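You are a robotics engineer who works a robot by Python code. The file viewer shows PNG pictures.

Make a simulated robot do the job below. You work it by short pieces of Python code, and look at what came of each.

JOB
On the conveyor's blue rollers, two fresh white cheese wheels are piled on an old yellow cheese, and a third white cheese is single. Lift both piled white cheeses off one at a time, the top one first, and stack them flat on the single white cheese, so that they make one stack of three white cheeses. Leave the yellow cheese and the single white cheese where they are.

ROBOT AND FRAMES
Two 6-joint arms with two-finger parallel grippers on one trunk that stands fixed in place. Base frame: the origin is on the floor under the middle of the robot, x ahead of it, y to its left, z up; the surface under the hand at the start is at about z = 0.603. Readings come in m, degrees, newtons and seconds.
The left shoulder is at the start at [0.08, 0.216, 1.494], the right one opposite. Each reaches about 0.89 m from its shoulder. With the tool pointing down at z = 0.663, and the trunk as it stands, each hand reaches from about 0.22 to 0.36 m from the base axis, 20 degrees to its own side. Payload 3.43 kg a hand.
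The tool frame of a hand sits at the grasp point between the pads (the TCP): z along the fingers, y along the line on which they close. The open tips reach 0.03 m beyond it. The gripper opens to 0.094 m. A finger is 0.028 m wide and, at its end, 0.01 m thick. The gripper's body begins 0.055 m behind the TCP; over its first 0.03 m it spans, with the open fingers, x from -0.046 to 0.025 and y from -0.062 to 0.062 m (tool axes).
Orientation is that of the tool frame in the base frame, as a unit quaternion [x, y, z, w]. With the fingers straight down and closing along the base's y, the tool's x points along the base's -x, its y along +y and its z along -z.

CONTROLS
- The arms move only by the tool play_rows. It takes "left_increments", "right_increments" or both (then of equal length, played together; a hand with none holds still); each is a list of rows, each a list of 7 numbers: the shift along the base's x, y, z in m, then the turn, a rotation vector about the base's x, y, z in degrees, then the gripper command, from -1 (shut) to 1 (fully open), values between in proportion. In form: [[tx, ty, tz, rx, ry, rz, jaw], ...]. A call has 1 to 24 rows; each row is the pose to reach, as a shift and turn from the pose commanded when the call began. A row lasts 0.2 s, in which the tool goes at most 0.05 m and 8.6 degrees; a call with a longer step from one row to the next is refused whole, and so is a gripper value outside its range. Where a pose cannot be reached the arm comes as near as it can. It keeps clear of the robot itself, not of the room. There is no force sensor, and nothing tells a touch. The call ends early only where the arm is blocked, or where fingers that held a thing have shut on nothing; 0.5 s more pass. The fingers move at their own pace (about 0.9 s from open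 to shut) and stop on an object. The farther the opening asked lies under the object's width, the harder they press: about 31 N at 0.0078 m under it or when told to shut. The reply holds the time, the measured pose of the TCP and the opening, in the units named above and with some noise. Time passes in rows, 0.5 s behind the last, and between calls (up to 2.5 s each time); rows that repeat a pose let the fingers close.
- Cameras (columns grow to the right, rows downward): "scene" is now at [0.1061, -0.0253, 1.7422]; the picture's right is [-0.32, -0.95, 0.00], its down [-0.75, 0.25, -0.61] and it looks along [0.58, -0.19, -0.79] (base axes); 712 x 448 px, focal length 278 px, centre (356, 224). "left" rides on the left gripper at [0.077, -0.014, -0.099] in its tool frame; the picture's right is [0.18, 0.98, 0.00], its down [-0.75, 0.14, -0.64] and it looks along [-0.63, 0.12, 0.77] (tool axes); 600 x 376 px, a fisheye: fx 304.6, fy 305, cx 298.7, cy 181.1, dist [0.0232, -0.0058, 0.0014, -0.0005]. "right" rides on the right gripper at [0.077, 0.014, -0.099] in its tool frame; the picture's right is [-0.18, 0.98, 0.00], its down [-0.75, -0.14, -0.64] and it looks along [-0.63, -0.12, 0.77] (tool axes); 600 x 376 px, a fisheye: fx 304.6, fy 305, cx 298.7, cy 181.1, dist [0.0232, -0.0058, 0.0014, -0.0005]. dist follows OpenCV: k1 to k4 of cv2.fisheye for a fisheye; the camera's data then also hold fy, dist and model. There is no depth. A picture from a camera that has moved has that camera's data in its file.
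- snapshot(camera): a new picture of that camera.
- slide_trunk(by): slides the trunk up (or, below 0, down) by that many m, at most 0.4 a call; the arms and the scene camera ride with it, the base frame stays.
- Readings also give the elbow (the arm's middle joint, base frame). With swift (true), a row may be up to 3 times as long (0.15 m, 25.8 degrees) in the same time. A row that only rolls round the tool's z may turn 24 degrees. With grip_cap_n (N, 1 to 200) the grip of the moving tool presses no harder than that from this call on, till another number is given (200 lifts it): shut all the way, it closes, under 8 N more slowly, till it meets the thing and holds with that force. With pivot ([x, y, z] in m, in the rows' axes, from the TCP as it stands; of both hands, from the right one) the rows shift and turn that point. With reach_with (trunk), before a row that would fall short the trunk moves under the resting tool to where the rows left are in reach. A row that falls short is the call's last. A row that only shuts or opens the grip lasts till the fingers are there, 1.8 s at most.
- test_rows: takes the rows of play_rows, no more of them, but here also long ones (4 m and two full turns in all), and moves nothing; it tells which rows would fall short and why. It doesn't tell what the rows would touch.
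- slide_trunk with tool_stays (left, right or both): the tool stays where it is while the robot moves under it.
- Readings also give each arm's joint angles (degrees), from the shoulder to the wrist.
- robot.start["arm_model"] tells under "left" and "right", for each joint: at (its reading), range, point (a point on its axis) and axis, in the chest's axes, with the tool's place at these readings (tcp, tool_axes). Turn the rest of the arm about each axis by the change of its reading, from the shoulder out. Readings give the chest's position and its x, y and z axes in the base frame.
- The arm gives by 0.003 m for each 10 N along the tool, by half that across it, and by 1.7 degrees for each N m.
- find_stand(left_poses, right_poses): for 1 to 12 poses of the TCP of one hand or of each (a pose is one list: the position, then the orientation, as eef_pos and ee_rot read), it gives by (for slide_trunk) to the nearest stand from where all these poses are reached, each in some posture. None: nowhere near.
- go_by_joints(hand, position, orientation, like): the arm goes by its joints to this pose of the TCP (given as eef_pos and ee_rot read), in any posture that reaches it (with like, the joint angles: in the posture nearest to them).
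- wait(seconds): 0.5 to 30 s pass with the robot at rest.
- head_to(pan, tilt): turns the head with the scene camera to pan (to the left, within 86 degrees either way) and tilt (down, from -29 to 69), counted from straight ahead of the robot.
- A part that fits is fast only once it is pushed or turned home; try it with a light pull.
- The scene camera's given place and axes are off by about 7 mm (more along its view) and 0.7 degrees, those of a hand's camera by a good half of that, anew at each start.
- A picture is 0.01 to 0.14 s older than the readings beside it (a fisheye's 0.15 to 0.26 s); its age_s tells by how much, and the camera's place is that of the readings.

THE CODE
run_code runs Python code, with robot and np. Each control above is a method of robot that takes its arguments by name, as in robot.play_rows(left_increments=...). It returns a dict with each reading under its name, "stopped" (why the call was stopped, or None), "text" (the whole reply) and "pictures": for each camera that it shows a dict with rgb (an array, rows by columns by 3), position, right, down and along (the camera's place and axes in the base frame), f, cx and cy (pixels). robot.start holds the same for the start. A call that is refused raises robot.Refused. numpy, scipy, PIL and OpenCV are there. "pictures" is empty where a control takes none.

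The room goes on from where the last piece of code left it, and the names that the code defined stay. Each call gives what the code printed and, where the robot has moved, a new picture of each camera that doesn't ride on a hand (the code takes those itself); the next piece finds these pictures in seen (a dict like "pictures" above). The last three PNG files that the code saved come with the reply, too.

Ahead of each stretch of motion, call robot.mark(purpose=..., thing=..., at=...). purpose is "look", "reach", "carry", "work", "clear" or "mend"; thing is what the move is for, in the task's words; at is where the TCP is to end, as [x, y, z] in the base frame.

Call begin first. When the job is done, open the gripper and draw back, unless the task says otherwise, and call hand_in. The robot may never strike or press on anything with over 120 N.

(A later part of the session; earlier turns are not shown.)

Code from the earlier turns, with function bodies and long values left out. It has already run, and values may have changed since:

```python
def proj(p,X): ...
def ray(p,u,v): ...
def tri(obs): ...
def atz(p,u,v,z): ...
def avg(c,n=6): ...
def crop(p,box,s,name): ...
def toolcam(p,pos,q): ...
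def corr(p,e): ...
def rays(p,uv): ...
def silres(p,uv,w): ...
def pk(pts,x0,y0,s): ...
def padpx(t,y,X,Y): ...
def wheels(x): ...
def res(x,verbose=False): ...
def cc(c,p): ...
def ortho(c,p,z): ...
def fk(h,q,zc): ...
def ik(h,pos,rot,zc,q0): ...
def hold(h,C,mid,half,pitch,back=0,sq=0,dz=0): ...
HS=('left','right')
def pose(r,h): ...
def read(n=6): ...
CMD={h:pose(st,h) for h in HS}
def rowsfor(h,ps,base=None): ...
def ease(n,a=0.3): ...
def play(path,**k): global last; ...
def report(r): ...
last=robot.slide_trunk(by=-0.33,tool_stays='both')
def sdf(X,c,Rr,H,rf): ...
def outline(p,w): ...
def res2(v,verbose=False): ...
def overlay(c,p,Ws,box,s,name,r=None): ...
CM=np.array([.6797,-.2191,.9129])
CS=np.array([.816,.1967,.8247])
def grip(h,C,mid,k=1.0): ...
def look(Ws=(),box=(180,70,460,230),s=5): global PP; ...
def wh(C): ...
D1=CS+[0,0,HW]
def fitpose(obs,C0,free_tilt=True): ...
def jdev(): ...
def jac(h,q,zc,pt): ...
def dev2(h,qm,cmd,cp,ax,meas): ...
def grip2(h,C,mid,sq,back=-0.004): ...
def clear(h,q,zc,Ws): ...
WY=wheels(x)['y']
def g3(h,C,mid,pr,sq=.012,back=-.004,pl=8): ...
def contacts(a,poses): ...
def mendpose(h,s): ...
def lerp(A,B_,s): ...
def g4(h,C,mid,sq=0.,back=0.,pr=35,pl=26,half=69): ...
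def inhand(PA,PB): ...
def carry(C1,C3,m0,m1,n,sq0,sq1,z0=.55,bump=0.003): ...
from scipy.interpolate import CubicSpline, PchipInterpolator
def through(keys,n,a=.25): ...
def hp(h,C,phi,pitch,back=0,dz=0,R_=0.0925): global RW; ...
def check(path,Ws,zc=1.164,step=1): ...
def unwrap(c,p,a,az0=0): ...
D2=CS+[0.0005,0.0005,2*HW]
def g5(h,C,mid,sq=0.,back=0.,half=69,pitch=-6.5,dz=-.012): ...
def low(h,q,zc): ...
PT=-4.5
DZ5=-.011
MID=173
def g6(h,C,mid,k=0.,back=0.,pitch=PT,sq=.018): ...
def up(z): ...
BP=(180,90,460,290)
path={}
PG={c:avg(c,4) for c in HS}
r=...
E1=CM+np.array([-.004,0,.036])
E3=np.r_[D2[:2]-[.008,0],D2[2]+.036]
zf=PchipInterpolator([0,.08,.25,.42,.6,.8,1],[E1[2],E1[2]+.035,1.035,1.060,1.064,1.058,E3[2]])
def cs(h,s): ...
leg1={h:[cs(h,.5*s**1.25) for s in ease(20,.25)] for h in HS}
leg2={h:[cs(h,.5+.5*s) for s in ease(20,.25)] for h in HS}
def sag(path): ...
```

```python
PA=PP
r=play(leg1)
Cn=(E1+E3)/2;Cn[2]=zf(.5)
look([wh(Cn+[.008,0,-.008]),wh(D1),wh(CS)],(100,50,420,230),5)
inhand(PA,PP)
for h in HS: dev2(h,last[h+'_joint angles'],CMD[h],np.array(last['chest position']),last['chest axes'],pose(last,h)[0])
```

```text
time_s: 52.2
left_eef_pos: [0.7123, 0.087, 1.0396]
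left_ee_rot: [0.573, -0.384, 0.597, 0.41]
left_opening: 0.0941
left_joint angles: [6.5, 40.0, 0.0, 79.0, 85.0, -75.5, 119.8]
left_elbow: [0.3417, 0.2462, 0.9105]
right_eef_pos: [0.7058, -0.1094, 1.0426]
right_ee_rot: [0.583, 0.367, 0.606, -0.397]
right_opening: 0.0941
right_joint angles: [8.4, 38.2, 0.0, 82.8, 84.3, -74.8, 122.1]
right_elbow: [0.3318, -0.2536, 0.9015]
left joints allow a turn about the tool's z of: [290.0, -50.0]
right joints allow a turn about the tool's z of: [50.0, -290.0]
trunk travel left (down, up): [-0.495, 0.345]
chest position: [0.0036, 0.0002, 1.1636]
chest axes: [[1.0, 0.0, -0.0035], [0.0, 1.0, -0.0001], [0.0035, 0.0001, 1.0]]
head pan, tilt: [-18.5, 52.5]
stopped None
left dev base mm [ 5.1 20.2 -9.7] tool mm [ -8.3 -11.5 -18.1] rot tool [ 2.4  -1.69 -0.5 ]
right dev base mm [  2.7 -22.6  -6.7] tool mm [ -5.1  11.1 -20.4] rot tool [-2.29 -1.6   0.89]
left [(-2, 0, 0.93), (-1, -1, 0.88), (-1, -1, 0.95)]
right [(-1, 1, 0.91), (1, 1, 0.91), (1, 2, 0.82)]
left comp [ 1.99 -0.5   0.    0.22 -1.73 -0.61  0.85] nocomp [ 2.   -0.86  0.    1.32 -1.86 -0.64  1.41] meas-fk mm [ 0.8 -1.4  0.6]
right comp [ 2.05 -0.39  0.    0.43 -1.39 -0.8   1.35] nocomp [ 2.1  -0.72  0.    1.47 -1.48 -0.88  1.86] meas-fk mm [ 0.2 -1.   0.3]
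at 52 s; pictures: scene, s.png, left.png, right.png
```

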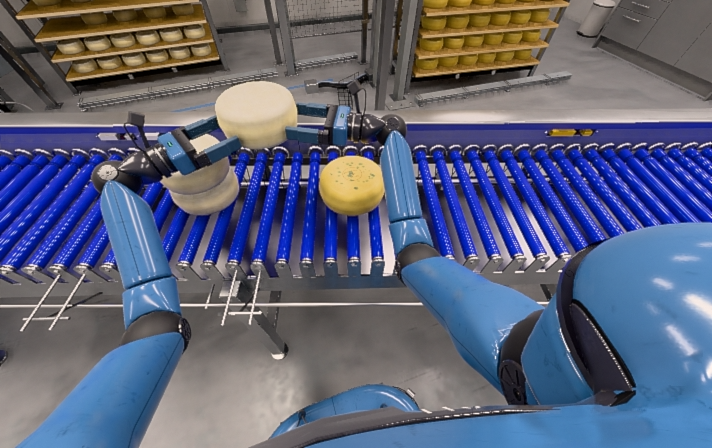

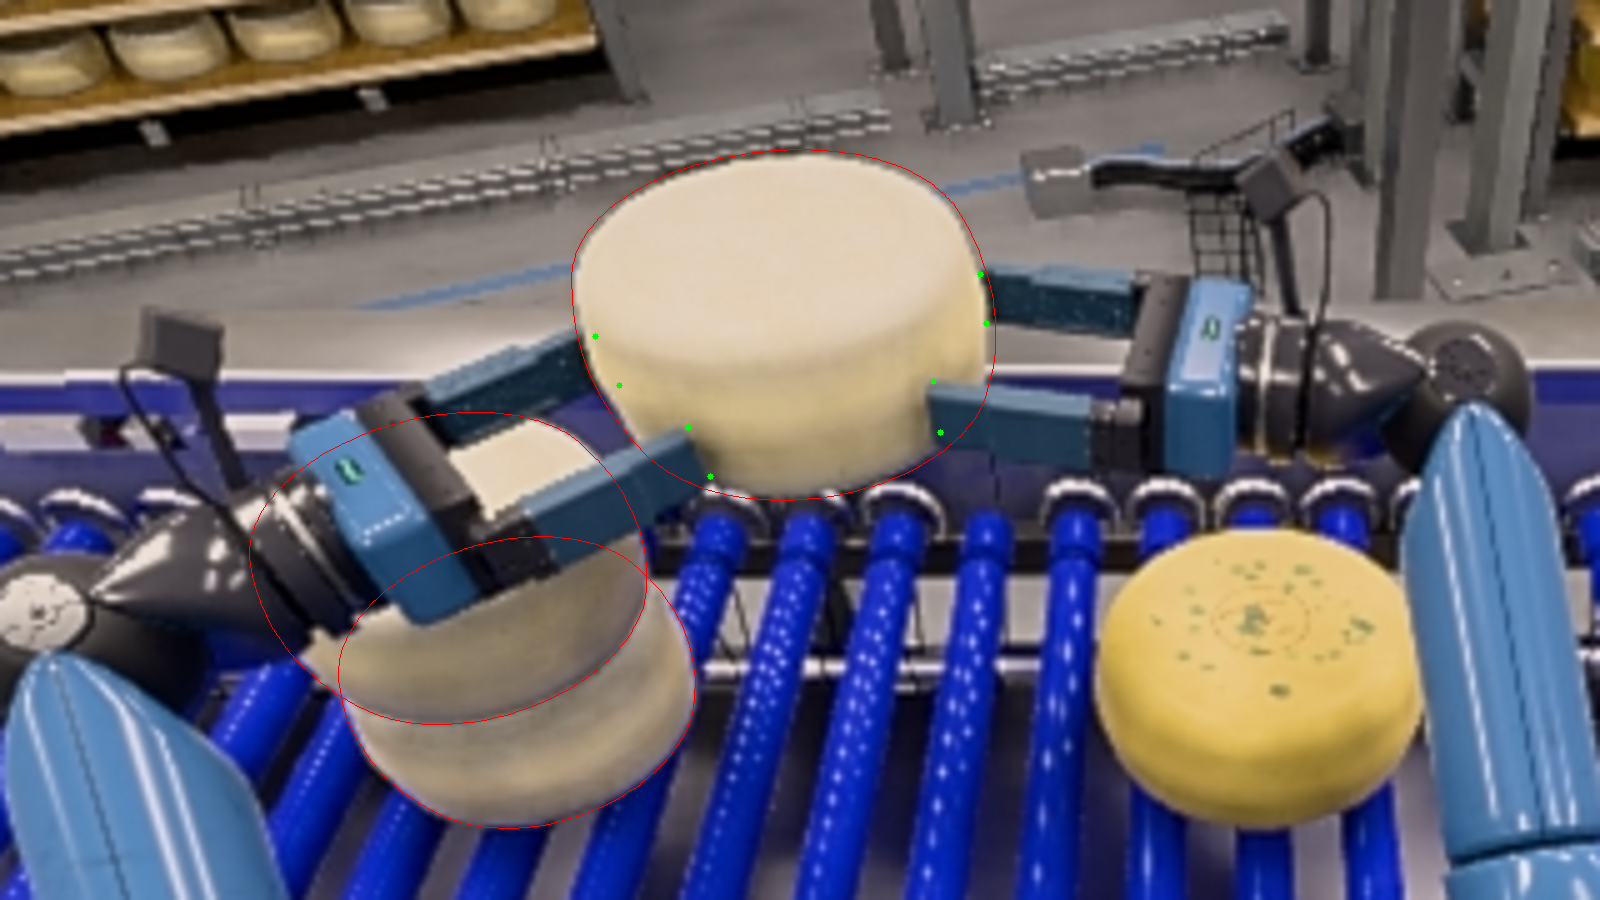

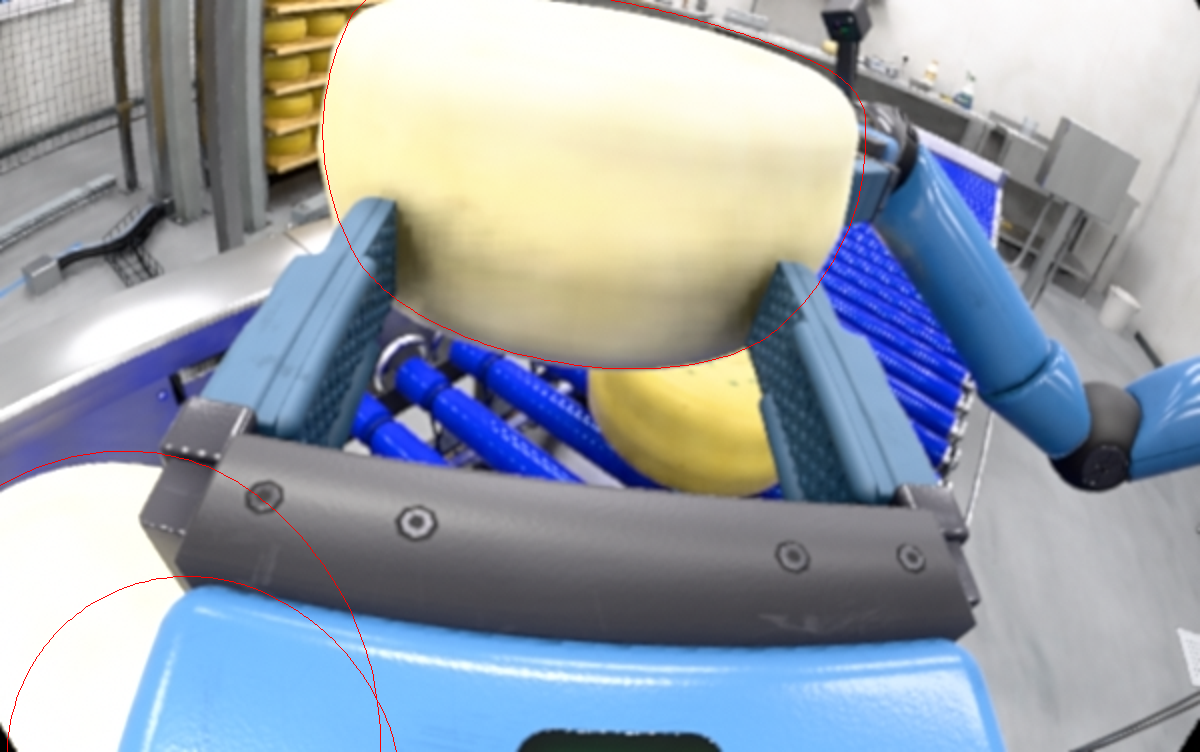

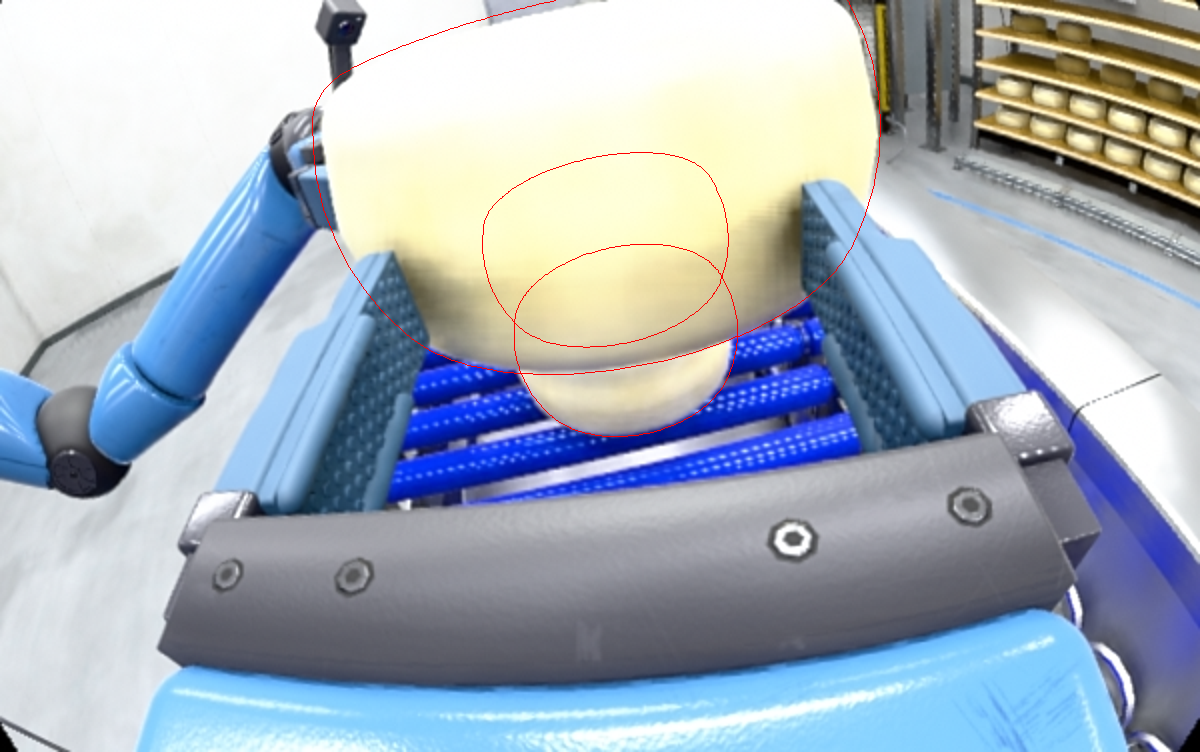

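```python
PA=PP
r=play(leg2)
look([wh(E3+[.008,0,-.012]),wh(D1),wh(CS)],(80,50,400,230),5)
inhand(PA,PP)
```

```text
time_s: 56.3
left_eef_pos: [0.768, 0.2938, 1.0124]
left_ee_rot: [0.594, -0.354, 0.619, 0.372]
left_opening: 0.0941
left_joint angles: [23.7, 56.7, 0.0, 41.6, 91.8, -85.2, 98.1]
left_elbow: [0.3735, 0.3466, 0.9989]
right_eef_pos: [0.7869, 0.0982, 1.0105]
right_ee_rot: [0.564, 0.4, 0.579, -0.432]
right_opening: 0.0941
right_joint angles: [-10.4, 59.2, 0.0, 36.3, 90.1, -61.4, 96.0]
right_elbow: [0.4047, -0.1541, 1.0119]
left joints allow a turn about the tool's z of: [270.0, -70.0]
right joints allow a turn about the tool's z of: [80.0, -260.0]
trunk travel left (down, up): [-0.495, 0.345]
chest position: [0.0043, 0.0002, 1.1637]
chest axes: [[1.0, 0.0, -0.0037], [0.0, 1.0, -0.001], [0.0037, 0.001, 1.0]]
head pan, tilt: [-18.5, 52.5]
stopped None
left dev base mm [ 1.6 25.  -8.5] tool mm [ -6.8 -11.9 -22.7] rot tool [ 3.4  -2.01 -0.  ]
right dev base mm [ 10.1 -22.3 -10.4] tool mm [ -9.   16.1 -19.2] rot tool [-1.15 -1.98  1.31]
left [(-1, -1, 0.93), (-1, 0, 0.85), (-1, -1, 0.93)]
right [(0, 2, 0.89), (0, 2, 0.92), (1, 1, 0.83)]
at 56 s; pictures: scene, s.png, left.png, right.png
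```

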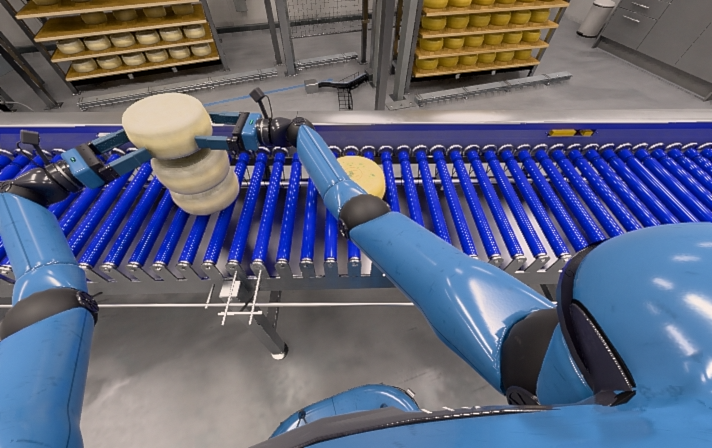

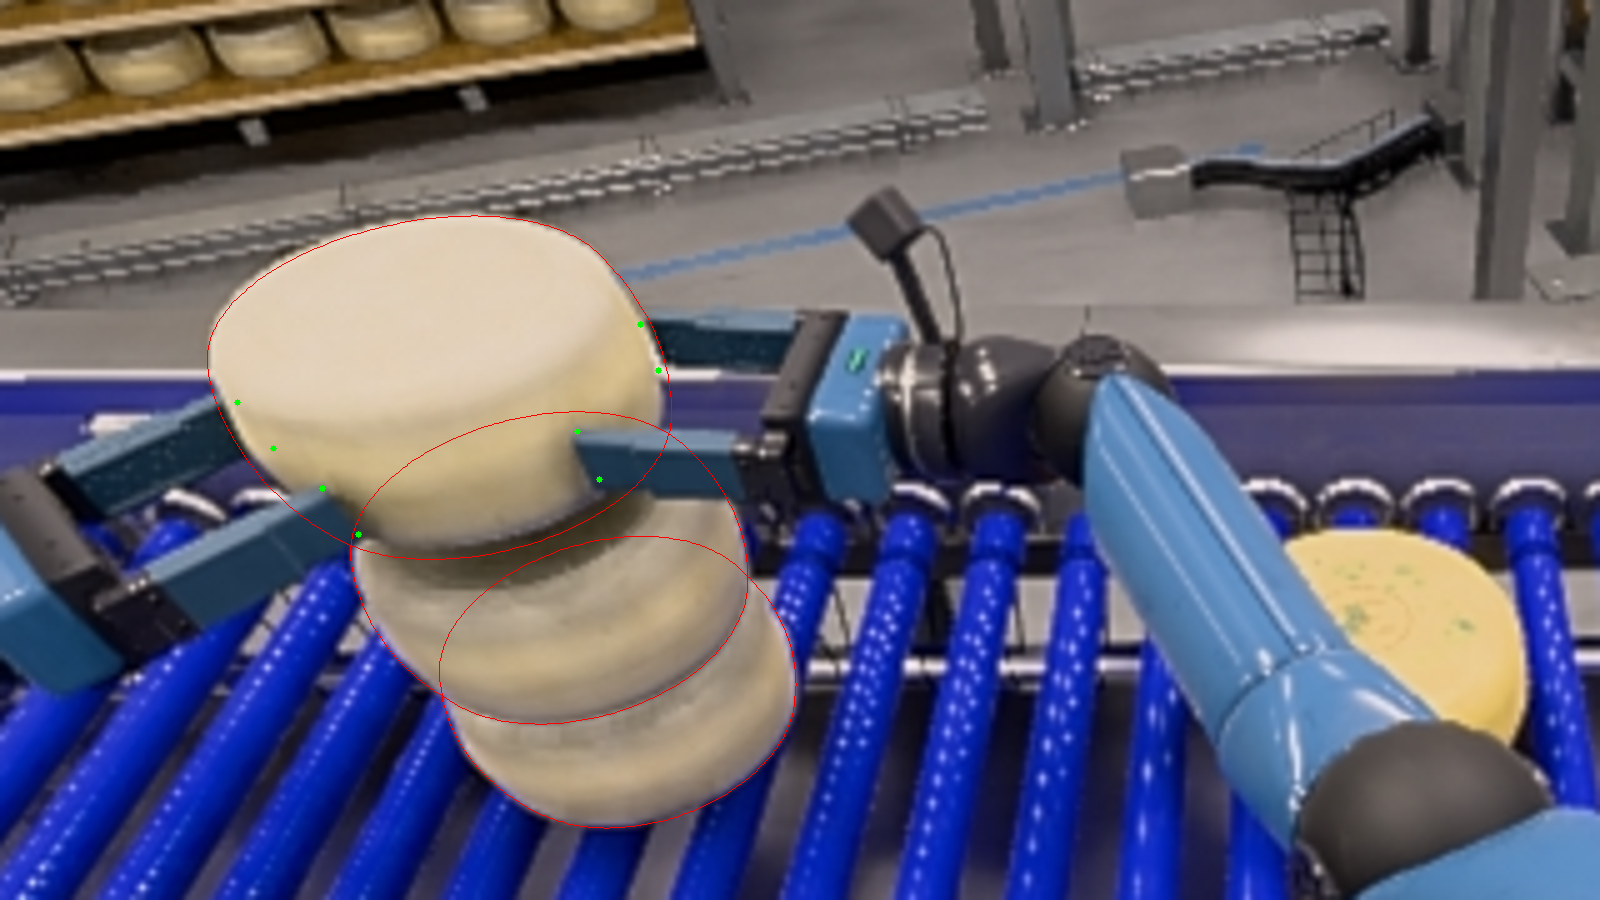

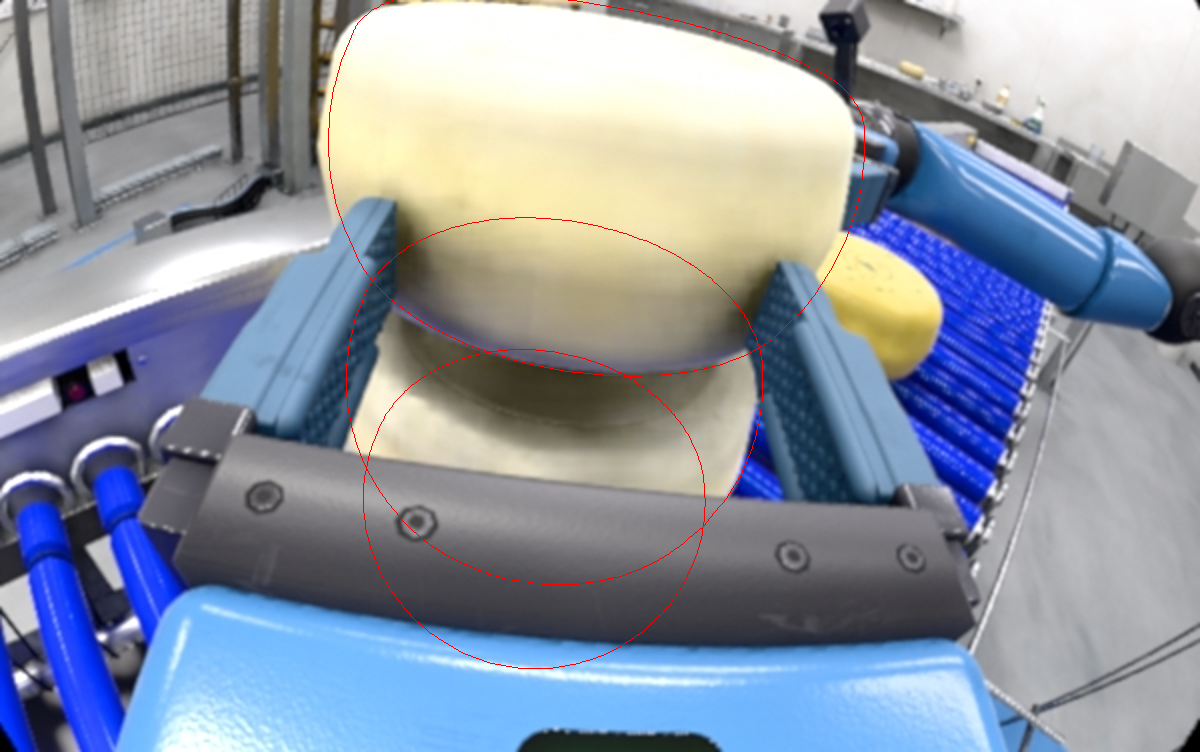

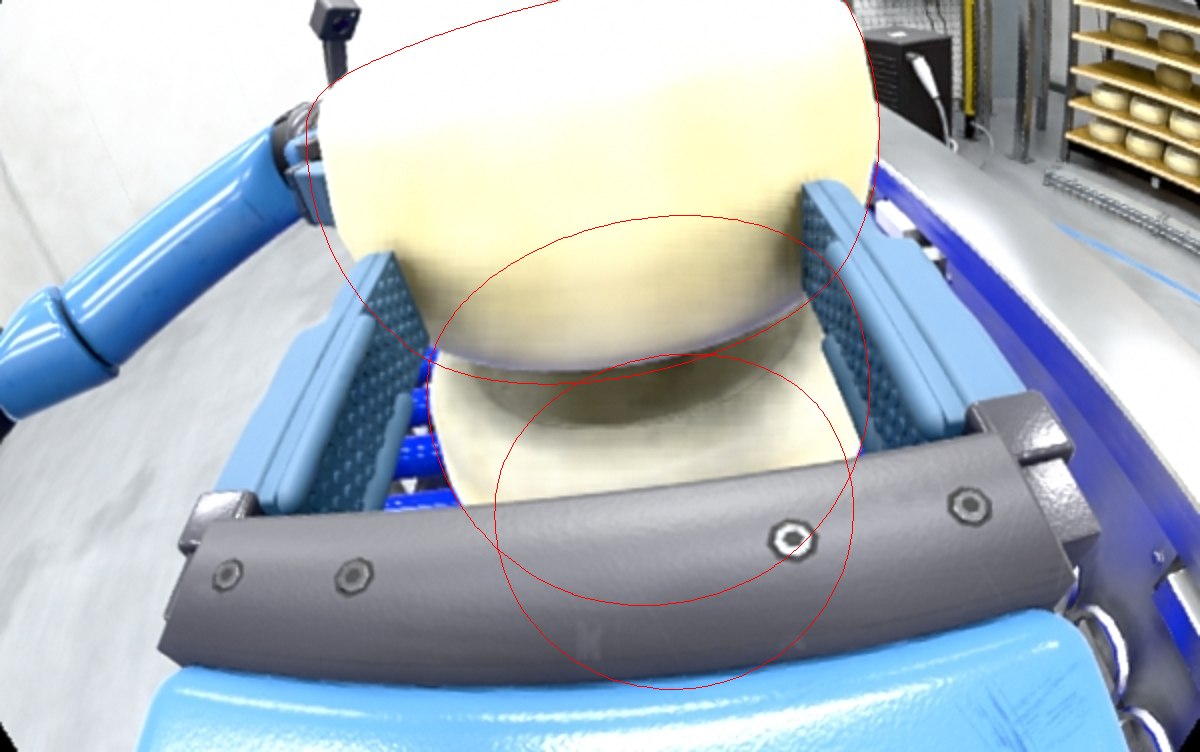

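```python
E4=np.r_[E3[:2]+[0,-.001],D2[2]+.003];E5=np.r_[D2[:2]+[-.003,0],D2[2]+.002]
down={h:[g6(h,E3+(E4-E3)*s+np.array([-.0015*np.sin(np.pi*s**1.5),0,0]),184,1,sq=.023) for s in ease(8,.4)] for h in HS}
rel={h:[g6(h,E4+(E5-E4)*(1-k),184,k,sq=.023) for k in (.9,.7,.48,.26,.04)]+[g5(h,E5+[-.003*i,0,0],184,-.004*i,.002*i,68-.25*i,PT,DZ5) for i in (1,2,3)] for h in HS}
check({h:down[h]+rel[h] for h in HS},[wh(D1),WY],step=2)
t=robot.test_rows(**{h+'_increments':rowsfor(h,down[h]+rel[h]) for h in HS})['text'];print(t)
if 'every row is in reach' in t:
    r=play(down)
    look([wh(D2),wh(D1),wh(CS)],(80,50,400,230),5)
```

```text
left [0.766 0.269 1.017] [ 22.  58.   0.  38.  94. -86.  96.] 0.0 [0.051, 0.38] elbow [0.38 0.34 1.  ]
left [0.765 0.268 1.004] [ 22.  58.   0.  37.  94. -87.  94.] 0.0 [0.038, 0.375] elbow [0.38 0.34 1.  ]
left [0.766 0.268 0.992] [ 22.  58.   0.  33.  94. -87.  91.] 0.0 [0.025, 0.37] elbow [0.38 0.34 1.  ]
left [0.766 0.268 0.988] [ 22.  59.   0.  32.  94. -87.  90.] 0.0 [0.021, 0.369] elbow [0.39 0.34 1.01]
left [0.766 0.276 0.988] [ 22.  59.   0.  30.  95. -87.  89.] 0.0 [0.021, 0.376] elbow [0.39 0.34 1.01]
left [0.766 0.287 0.987] [ 23.  61.   0.  27.  95. -88.  88.] 0.0 [0.025, 0.387] elbow [0.39 0.35 1.02]
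left [0.762 0.3   0.987] [ 24.  60.   0.  28.  95. -88.  88.] 0.0 [0.032, 0.398] elbow [0.38 0.35 1.02]
left [0.752 0.311 0.987] [ 26.  57.   0.  34.  94. -89.  91.] 0.0 [0.04, 0.407] elbow [0.37 0.36 1.  ]
right [0.777 0.12  1.017] [-12.  61.   0.  33.  93. -61.  91.] 0.0 [0.051, 0.096] elbow [ 0.41 -0.14  1.02]
right [0.775 0.12  1.004] [-12.  61.   0.  31.  94. -61.  89.] 0.0 [0.038, 0.087] elbow [ 0.41 -0.14  1.02]
right [0.776 0.12  0.992] [-12.  62.   0.  26.  96. -61.  85.] 0.0 [0.025, 0.079] elbow [ 0.41 -0.14  1.03]
right [0.777 0.119 0.988] [-12.  63.   0.  23.  97. -61.  83.] 0.0 [0.021, 0.077] elbow [ 0.41 -0.14  1.03]
right [0.778 0.112 0.988] [-12.  62.   0.  26.  97. -62.  84.] 0.0 [0.021, 0.073] elbow [ 0.41 -0.15  1.02]
right [0.779 0.101 0.987] [-11.  60.   0.  29.  96. -62.  86.] 0.0 [0.024, 0.068] elbow [ 0.41 -0.15  1.02]
right [0.776 0.089 0.987] [-10.  57.   0.  35.  94. -62.  90.] 0.0 [0.031, 0.061] elbow [ 0.4  -0.16  1.  ]
right [0.769 0.077 0.987] [ -9.  53.   0.  43.  92. -62.  94.] 0.0 [0.038, 0.055] elbow [ 0.39 -0.17  0.98]
every row is in reach
time_s: 58.3
left_eef_pos: [0.7673, 0.2939, 0.9831]
left_ee_rot: [0.591, -0.356, 0.624, 0.367]
left_opening: 0.0941
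left_joint angles: [23.6, 56.9, 0.0, 35.6, 92.5, -85.1, 91.5]
left_elbow: [0.378, 0.3461, 0.9975]
right_eef_pos: [0.7849, 0.0966, 0.9823]
right_ee_rot: [0.555, 0.406, 0.586, -0.429]
right_opening: 0.0941
right_joint angles: [-10.4, 61.9, 0.0, 25.2, 95.1, -62.2, 85.0]
right_elbow: [0.4111, -0.1593, 1.0267]
left joints allow a turn about the tool's z of: [260.0, -80.0]
right joints allow a turn about the tool's z of: [100.0, -250.0]
trunk travel left (down, up): [-0.495, 0.345]
chest position: [0.0023, 0.001, 1.1657]
chest axes: [[1.0, 0.0001, -0.0018], [-0.0001, 1.0, -0.0006], [0.0018, 0.0006, 1.0]]
head pan, tilt: [-18.5, 52.5]
stopped None
left dev base mm [ 0.9 26.1 -4.8] tool mm [ -3.  -11.7 -23.7] rot tool [ 3.66 -1.76  0.83]
right dev base mm [  8.1 -22.9  -5.6] tool mm [ -4.1  14.4 -19.9] rot tool [-0.8  -1.37 -0.03]
at 58 s; pictures: scene, s.png, left.png, right.png
```

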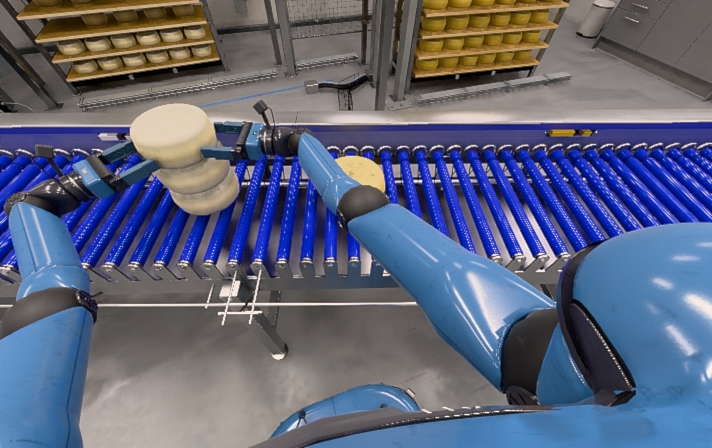

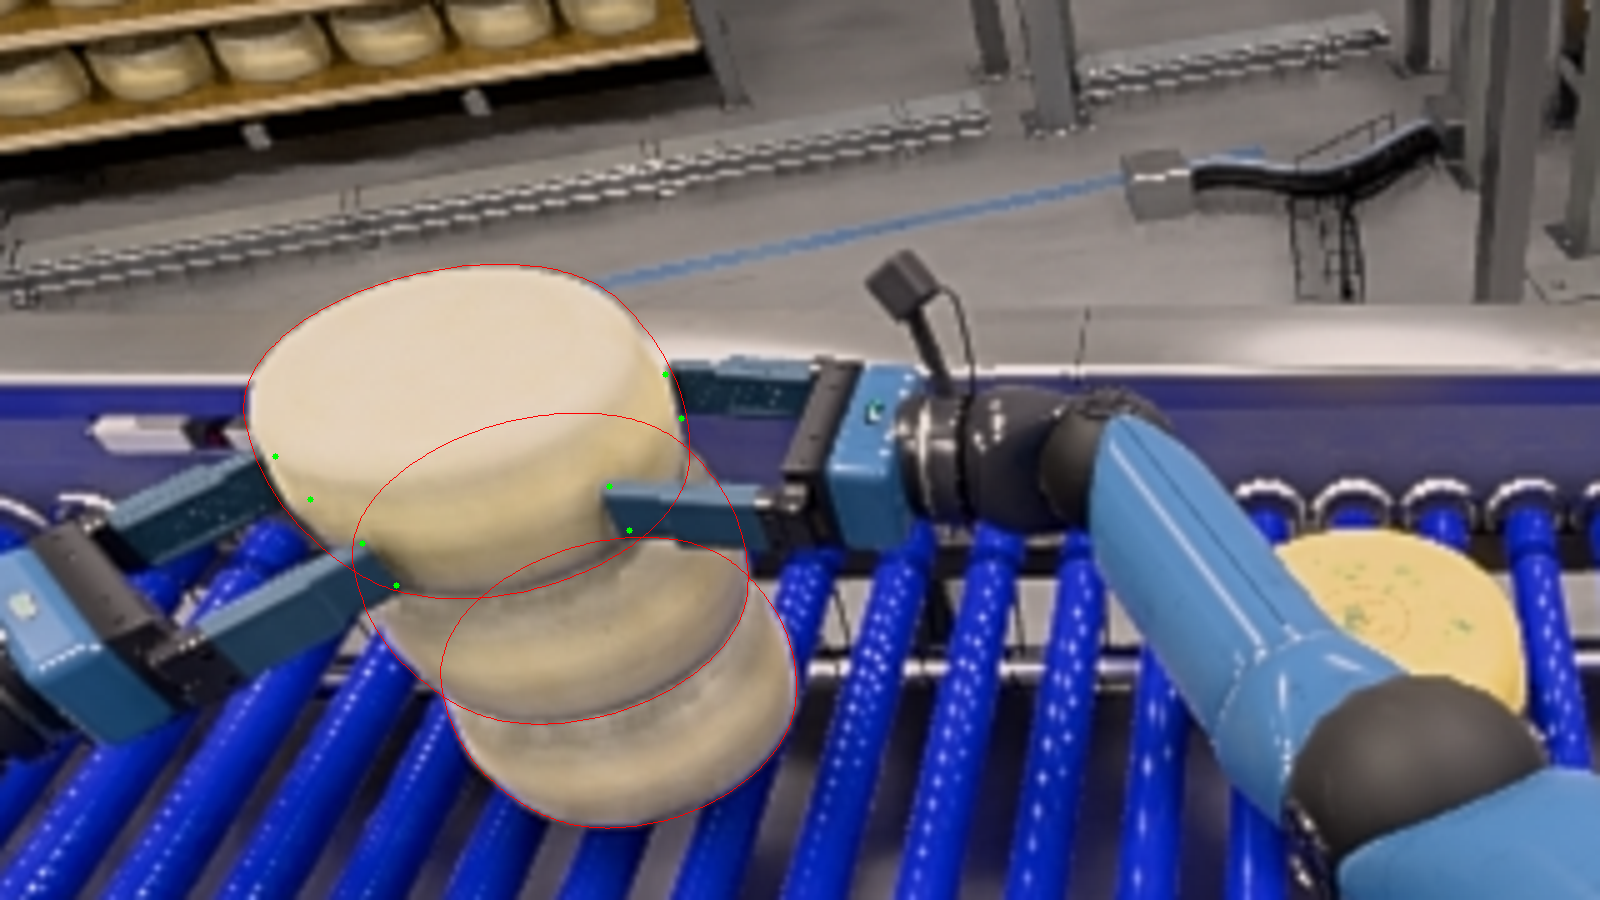

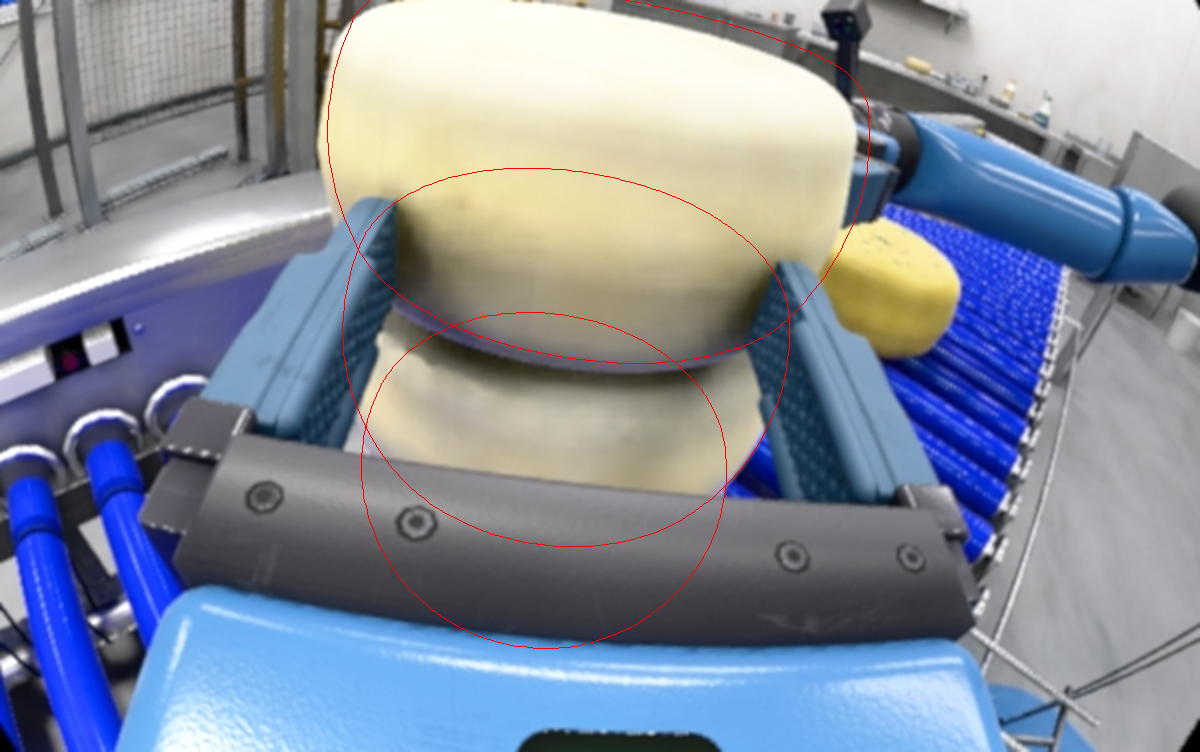

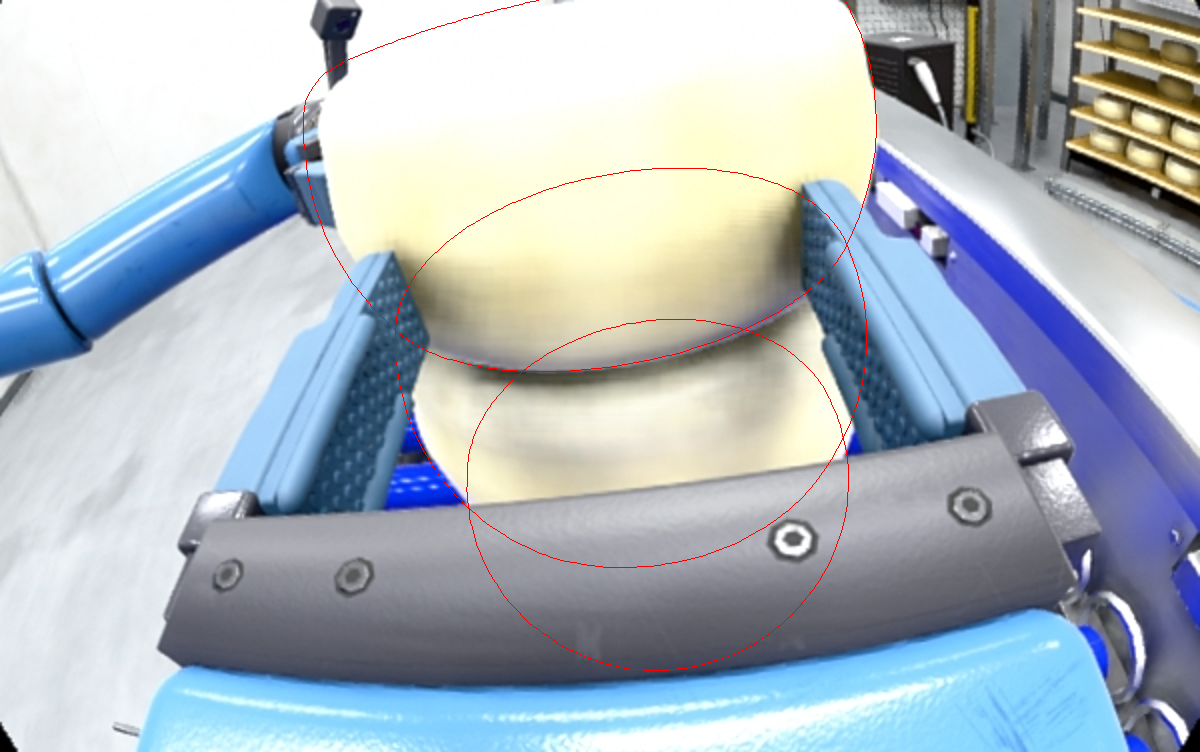

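```python
E5=np.r_[D2[:2]+[-.005,0],D2[2]-.003]
path={}
for h in HS:
    ps=[g6(h,E4+(E5-E4)*np.array([1-k,1-k,min(1,2.5*(1-k))]),184,k,sq=.023) for k in (.88,.68,.46,.24,.02)]
    ps+=[g5(h,E5+[-.002*i,0,0],184,-.006*i,.002*i,68-.25*i,PT,DZ5) for i in (1,2)]
    for s in np.sin(np.linspace(0,np.pi/2,9)[1:])**1.4:
        ps.append(g5(h,E5+[-.004-.10*s,0,.10*s],184,-.012-.045*s**.7,.004,67.5-5*s,PT+8*s,DZ5))
    path[h]=ps
check(path,[wh(D2),wh(D1),WY],step=2)
robot.mark(purpose='clear',thing='stack of three white cheeses',at=path['right'][-1][0].round(4).tolist())
r=play(path)
look([wh(D2),wh(D1),wh(CS),WY],(80,50,400,230),5)
```

```text
left [0.766 0.271 0.986] [ 22.  59.   0.  31.  95. -87.  89.] 0.0 [-0.019, 0.02, 0.371] elbow [0.39 0.34 1.01]
left [0.765 0.282 0.982] [ 23.  60.   0.  28.  95. -88.  87.] 0.0 [-0.006, 0.017, 0.38] elbow [0.39 0.34 1.02]
left [0.764 0.294 0.982] [ 24.  61.   0.  25.  95. -88.  86.] 0.0 [0.006, 0.024, 0.391] elbow [0.39 0.35 1.02]
left [0.757 0.309 0.982] [ 25.  60.   0.  28.  95. -89.  88.] 0.0 [0.022, 0.036, 0.405] elbow [0.38 0.36 1.01]
left [0.727 0.326 1.009] [ 28.  51.   0.  51.  92. -89. 103.] 0.0 [0.038, 0.068, 0.427] elbow [0.35 0.36 0.97]
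left [0.687 0.339 1.046] [ 31.  46.   0.  70.  90. -91. 116.] 0.0 [0.071, 0.112, 0.451] elbow [0.33 0.36 0.94]
left [0.657 0.347 1.075] [ 33.  45.   0.  80.  89. -93. 125.] 0.0 [0.103, 0.148, 0.472] elbow [0.32 0.37 0.93]
left [0.645 0.35  1.086] [ 34.  44.   0.  84.  89. -94. 128.] 0.0 [0.115, 0.162, 0.48] elbow [0.31 0.37 0.93]
right [0.777 0.116 0.986] [-12.  62.   0.  24.  97. -61.  83.] 0.0 [-0.018, 0.02, 0.074] elbow [ 0.41 -0.14  1.03]
right [0.778 0.106 0.982] [-11.  61.   0.  27.  97. -62.  84.] 0.0 [-0.006, 0.017, 0.066] elbow [ 0.41 -0.15  1.02]
right [0.778 0.095 0.982] [-10.  59.   0.  30.  96. -62.  87.] 0.0 [0.005, 0.023, 0.061] elbow [ 0.4  -0.16  1.01]
right [0.773 0.079 0.982] [ -9.  55.   0.  38.  93. -62.  91.] 0.0 [0.02, 0.034, 0.053] elbow [ 0.39 -0.17  0.99]
right [0.745 0.062 1.009] [ -8.  47.   0.  61.  84. -63. 108.] 0.0 [0.033, 0.064, 0.069] elbow [ 0.37 -0.17  0.94]
right [0.708 0.049 1.046] [ -8.  41.   0.  80.  74. -66. 125.] 0.0 [0.062, 0.105, 0.101] elbow [ 0.34 -0.18  0.92]
right [0.678 0.04  1.075] [ -7.  39.   0.  91.  67. -69. 135.] 0.0 [0.091, 0.14, 0.127] elbow [ 0.33 -0.18  0.91]
right [0.667 0.037 1.086] [ -7.  39.   0.  95.  65. -71. 139.] 0.0 [0.102, 0.153, 0.137] elbow [ 0.33 -0.18  0.9 ]
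time_s: 61.8
left_eef_pos: [0.6451, 0.3499, 1.0855]
left_ee_rot: [0.634, -0.355, 0.599, 0.335]
left_opening: 0.094
left_joint angles: [34.0, 44.2, 0.0, 84.1, 88.8, -94.0, 128.1]
left_elbow: [0.309, 0.3733, 0.93]
right_eef_pos: [0.6676, 0.0376, 1.0874]
right_ee_rot: [0.609, 0.399, 0.572, -0.378]
right_opening: 0.094
right_joint angles: [-7.4, 38.9, 0.0, 95.2, 65.0, -71.0, 139.5]
right_elbow: [0.3343, -0.18, 0.9084]
left joints allow a turn about the tool's z of: [300.0, -40.0]
right joints allow a turn about the tool's z of: [30.0, -310.0]
trunk travel left (down, up): [-0.495, 0.345]
chest position: [0.0006, 0.0008, 1.1637]
chest axes: [[1.0, 0.0, -0.0004], [0.0, 1.0, -0.0001], [0.0004, 0.0001, 1.0]]
head pan, tilt: [-18.5, 52.5]
stopped None
left dev base mm [ 0.2  0.2 -0.6] tool mm [-0.6 -0.3 -0.1] rot tool [0.04 0.23 0.03]
right dev base mm [0.8 0.1 1.3] tool mm [1.3 0.7 0.4] rot tool [0.19 0.06 0.22]
at 62 s; pictures: scene, s.png, left.png, right.png
```

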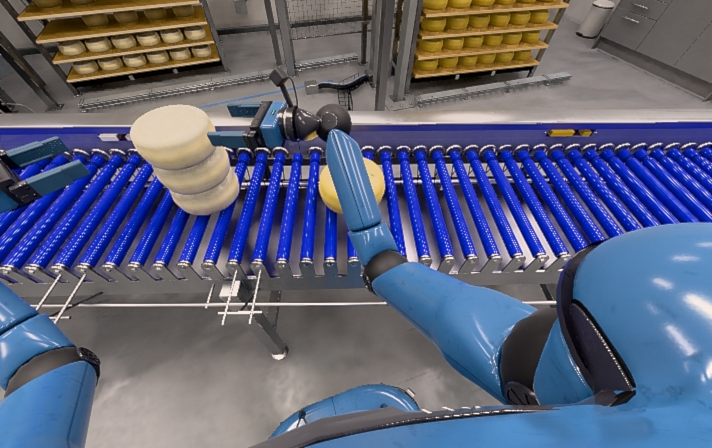

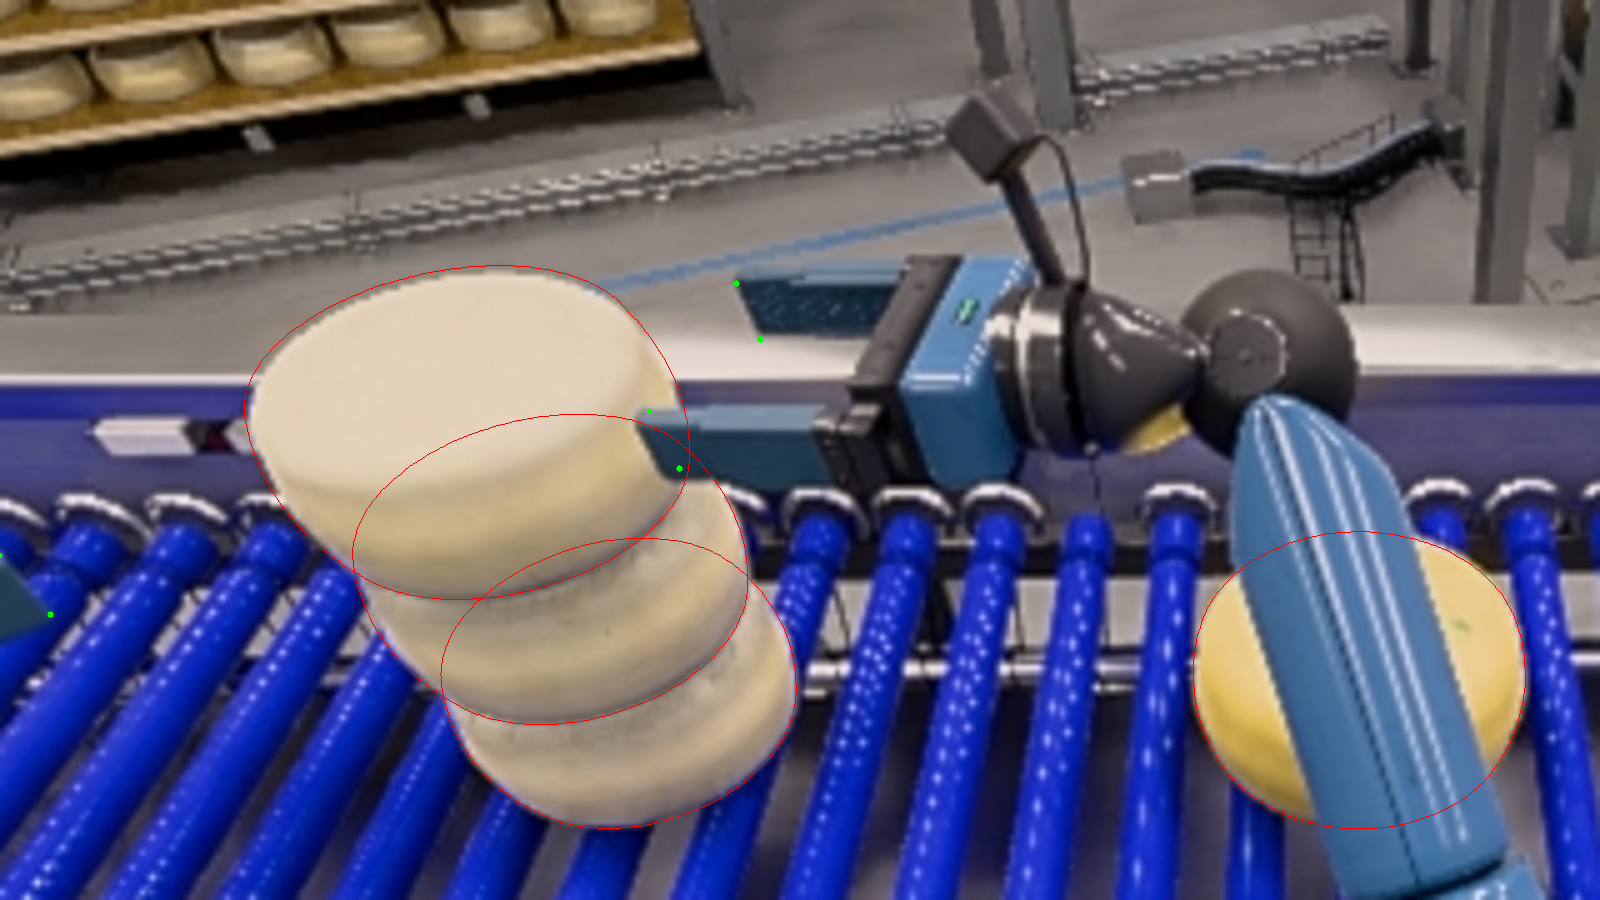

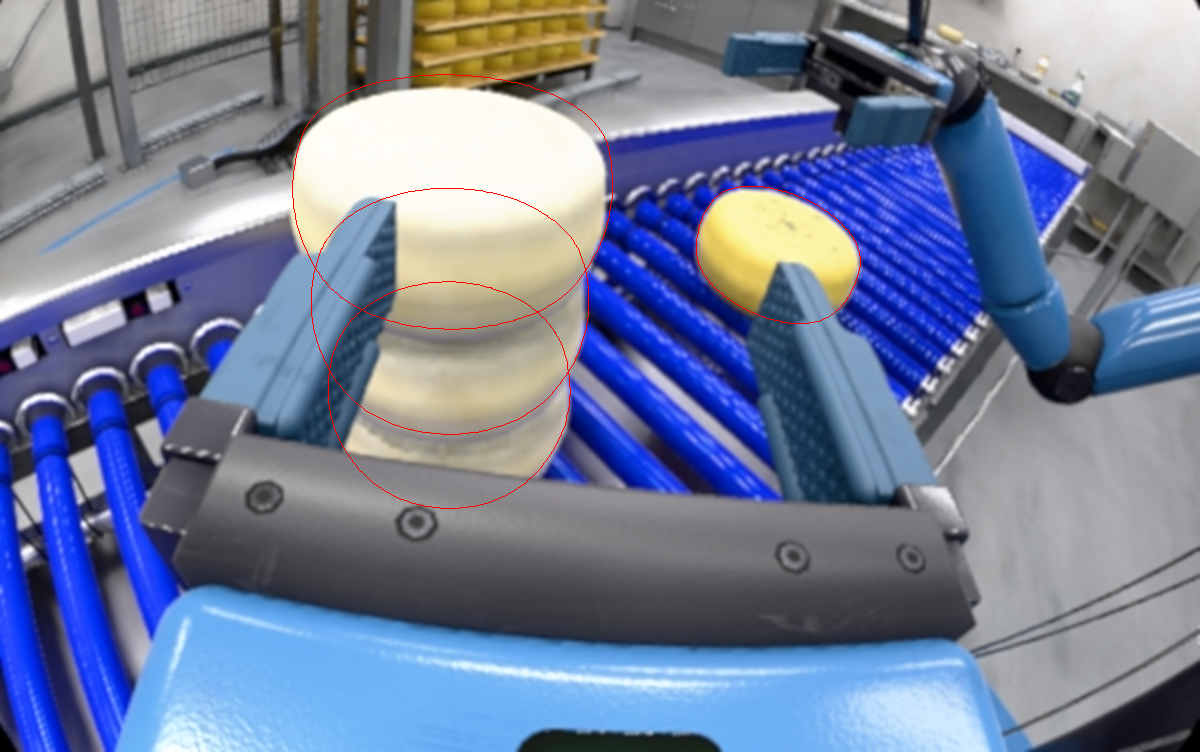

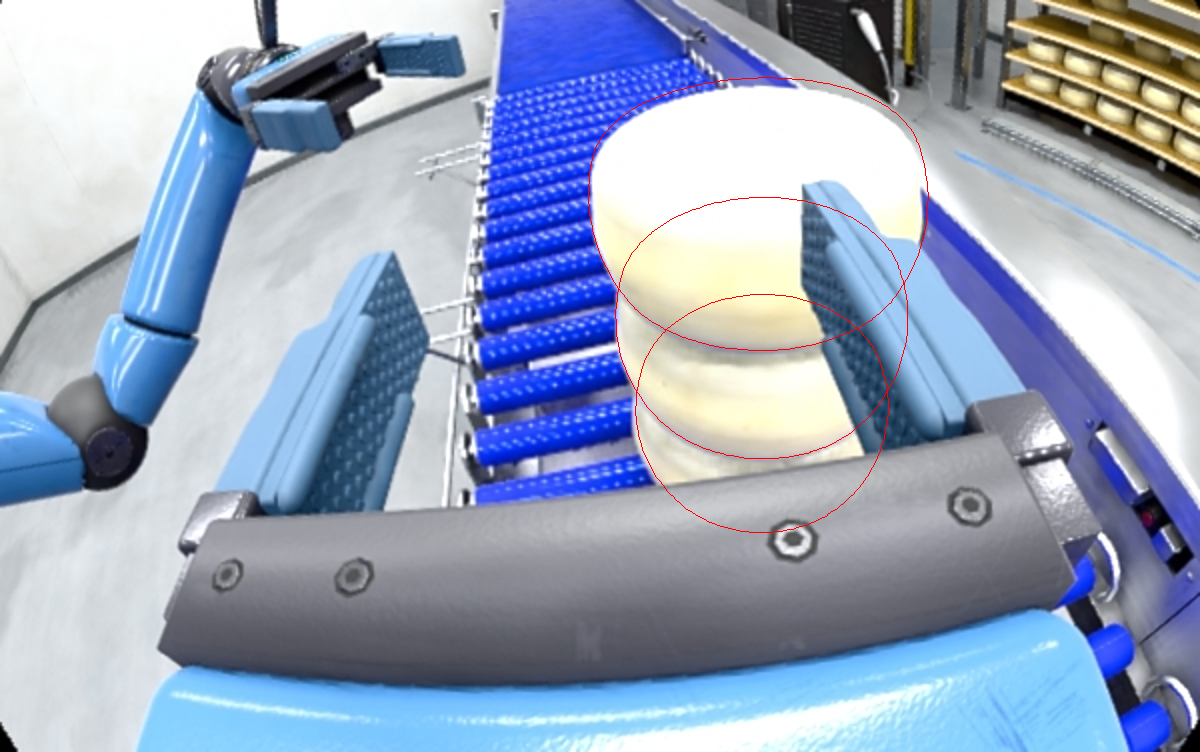

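Request:
hand_in()

```text
Handed in.
```

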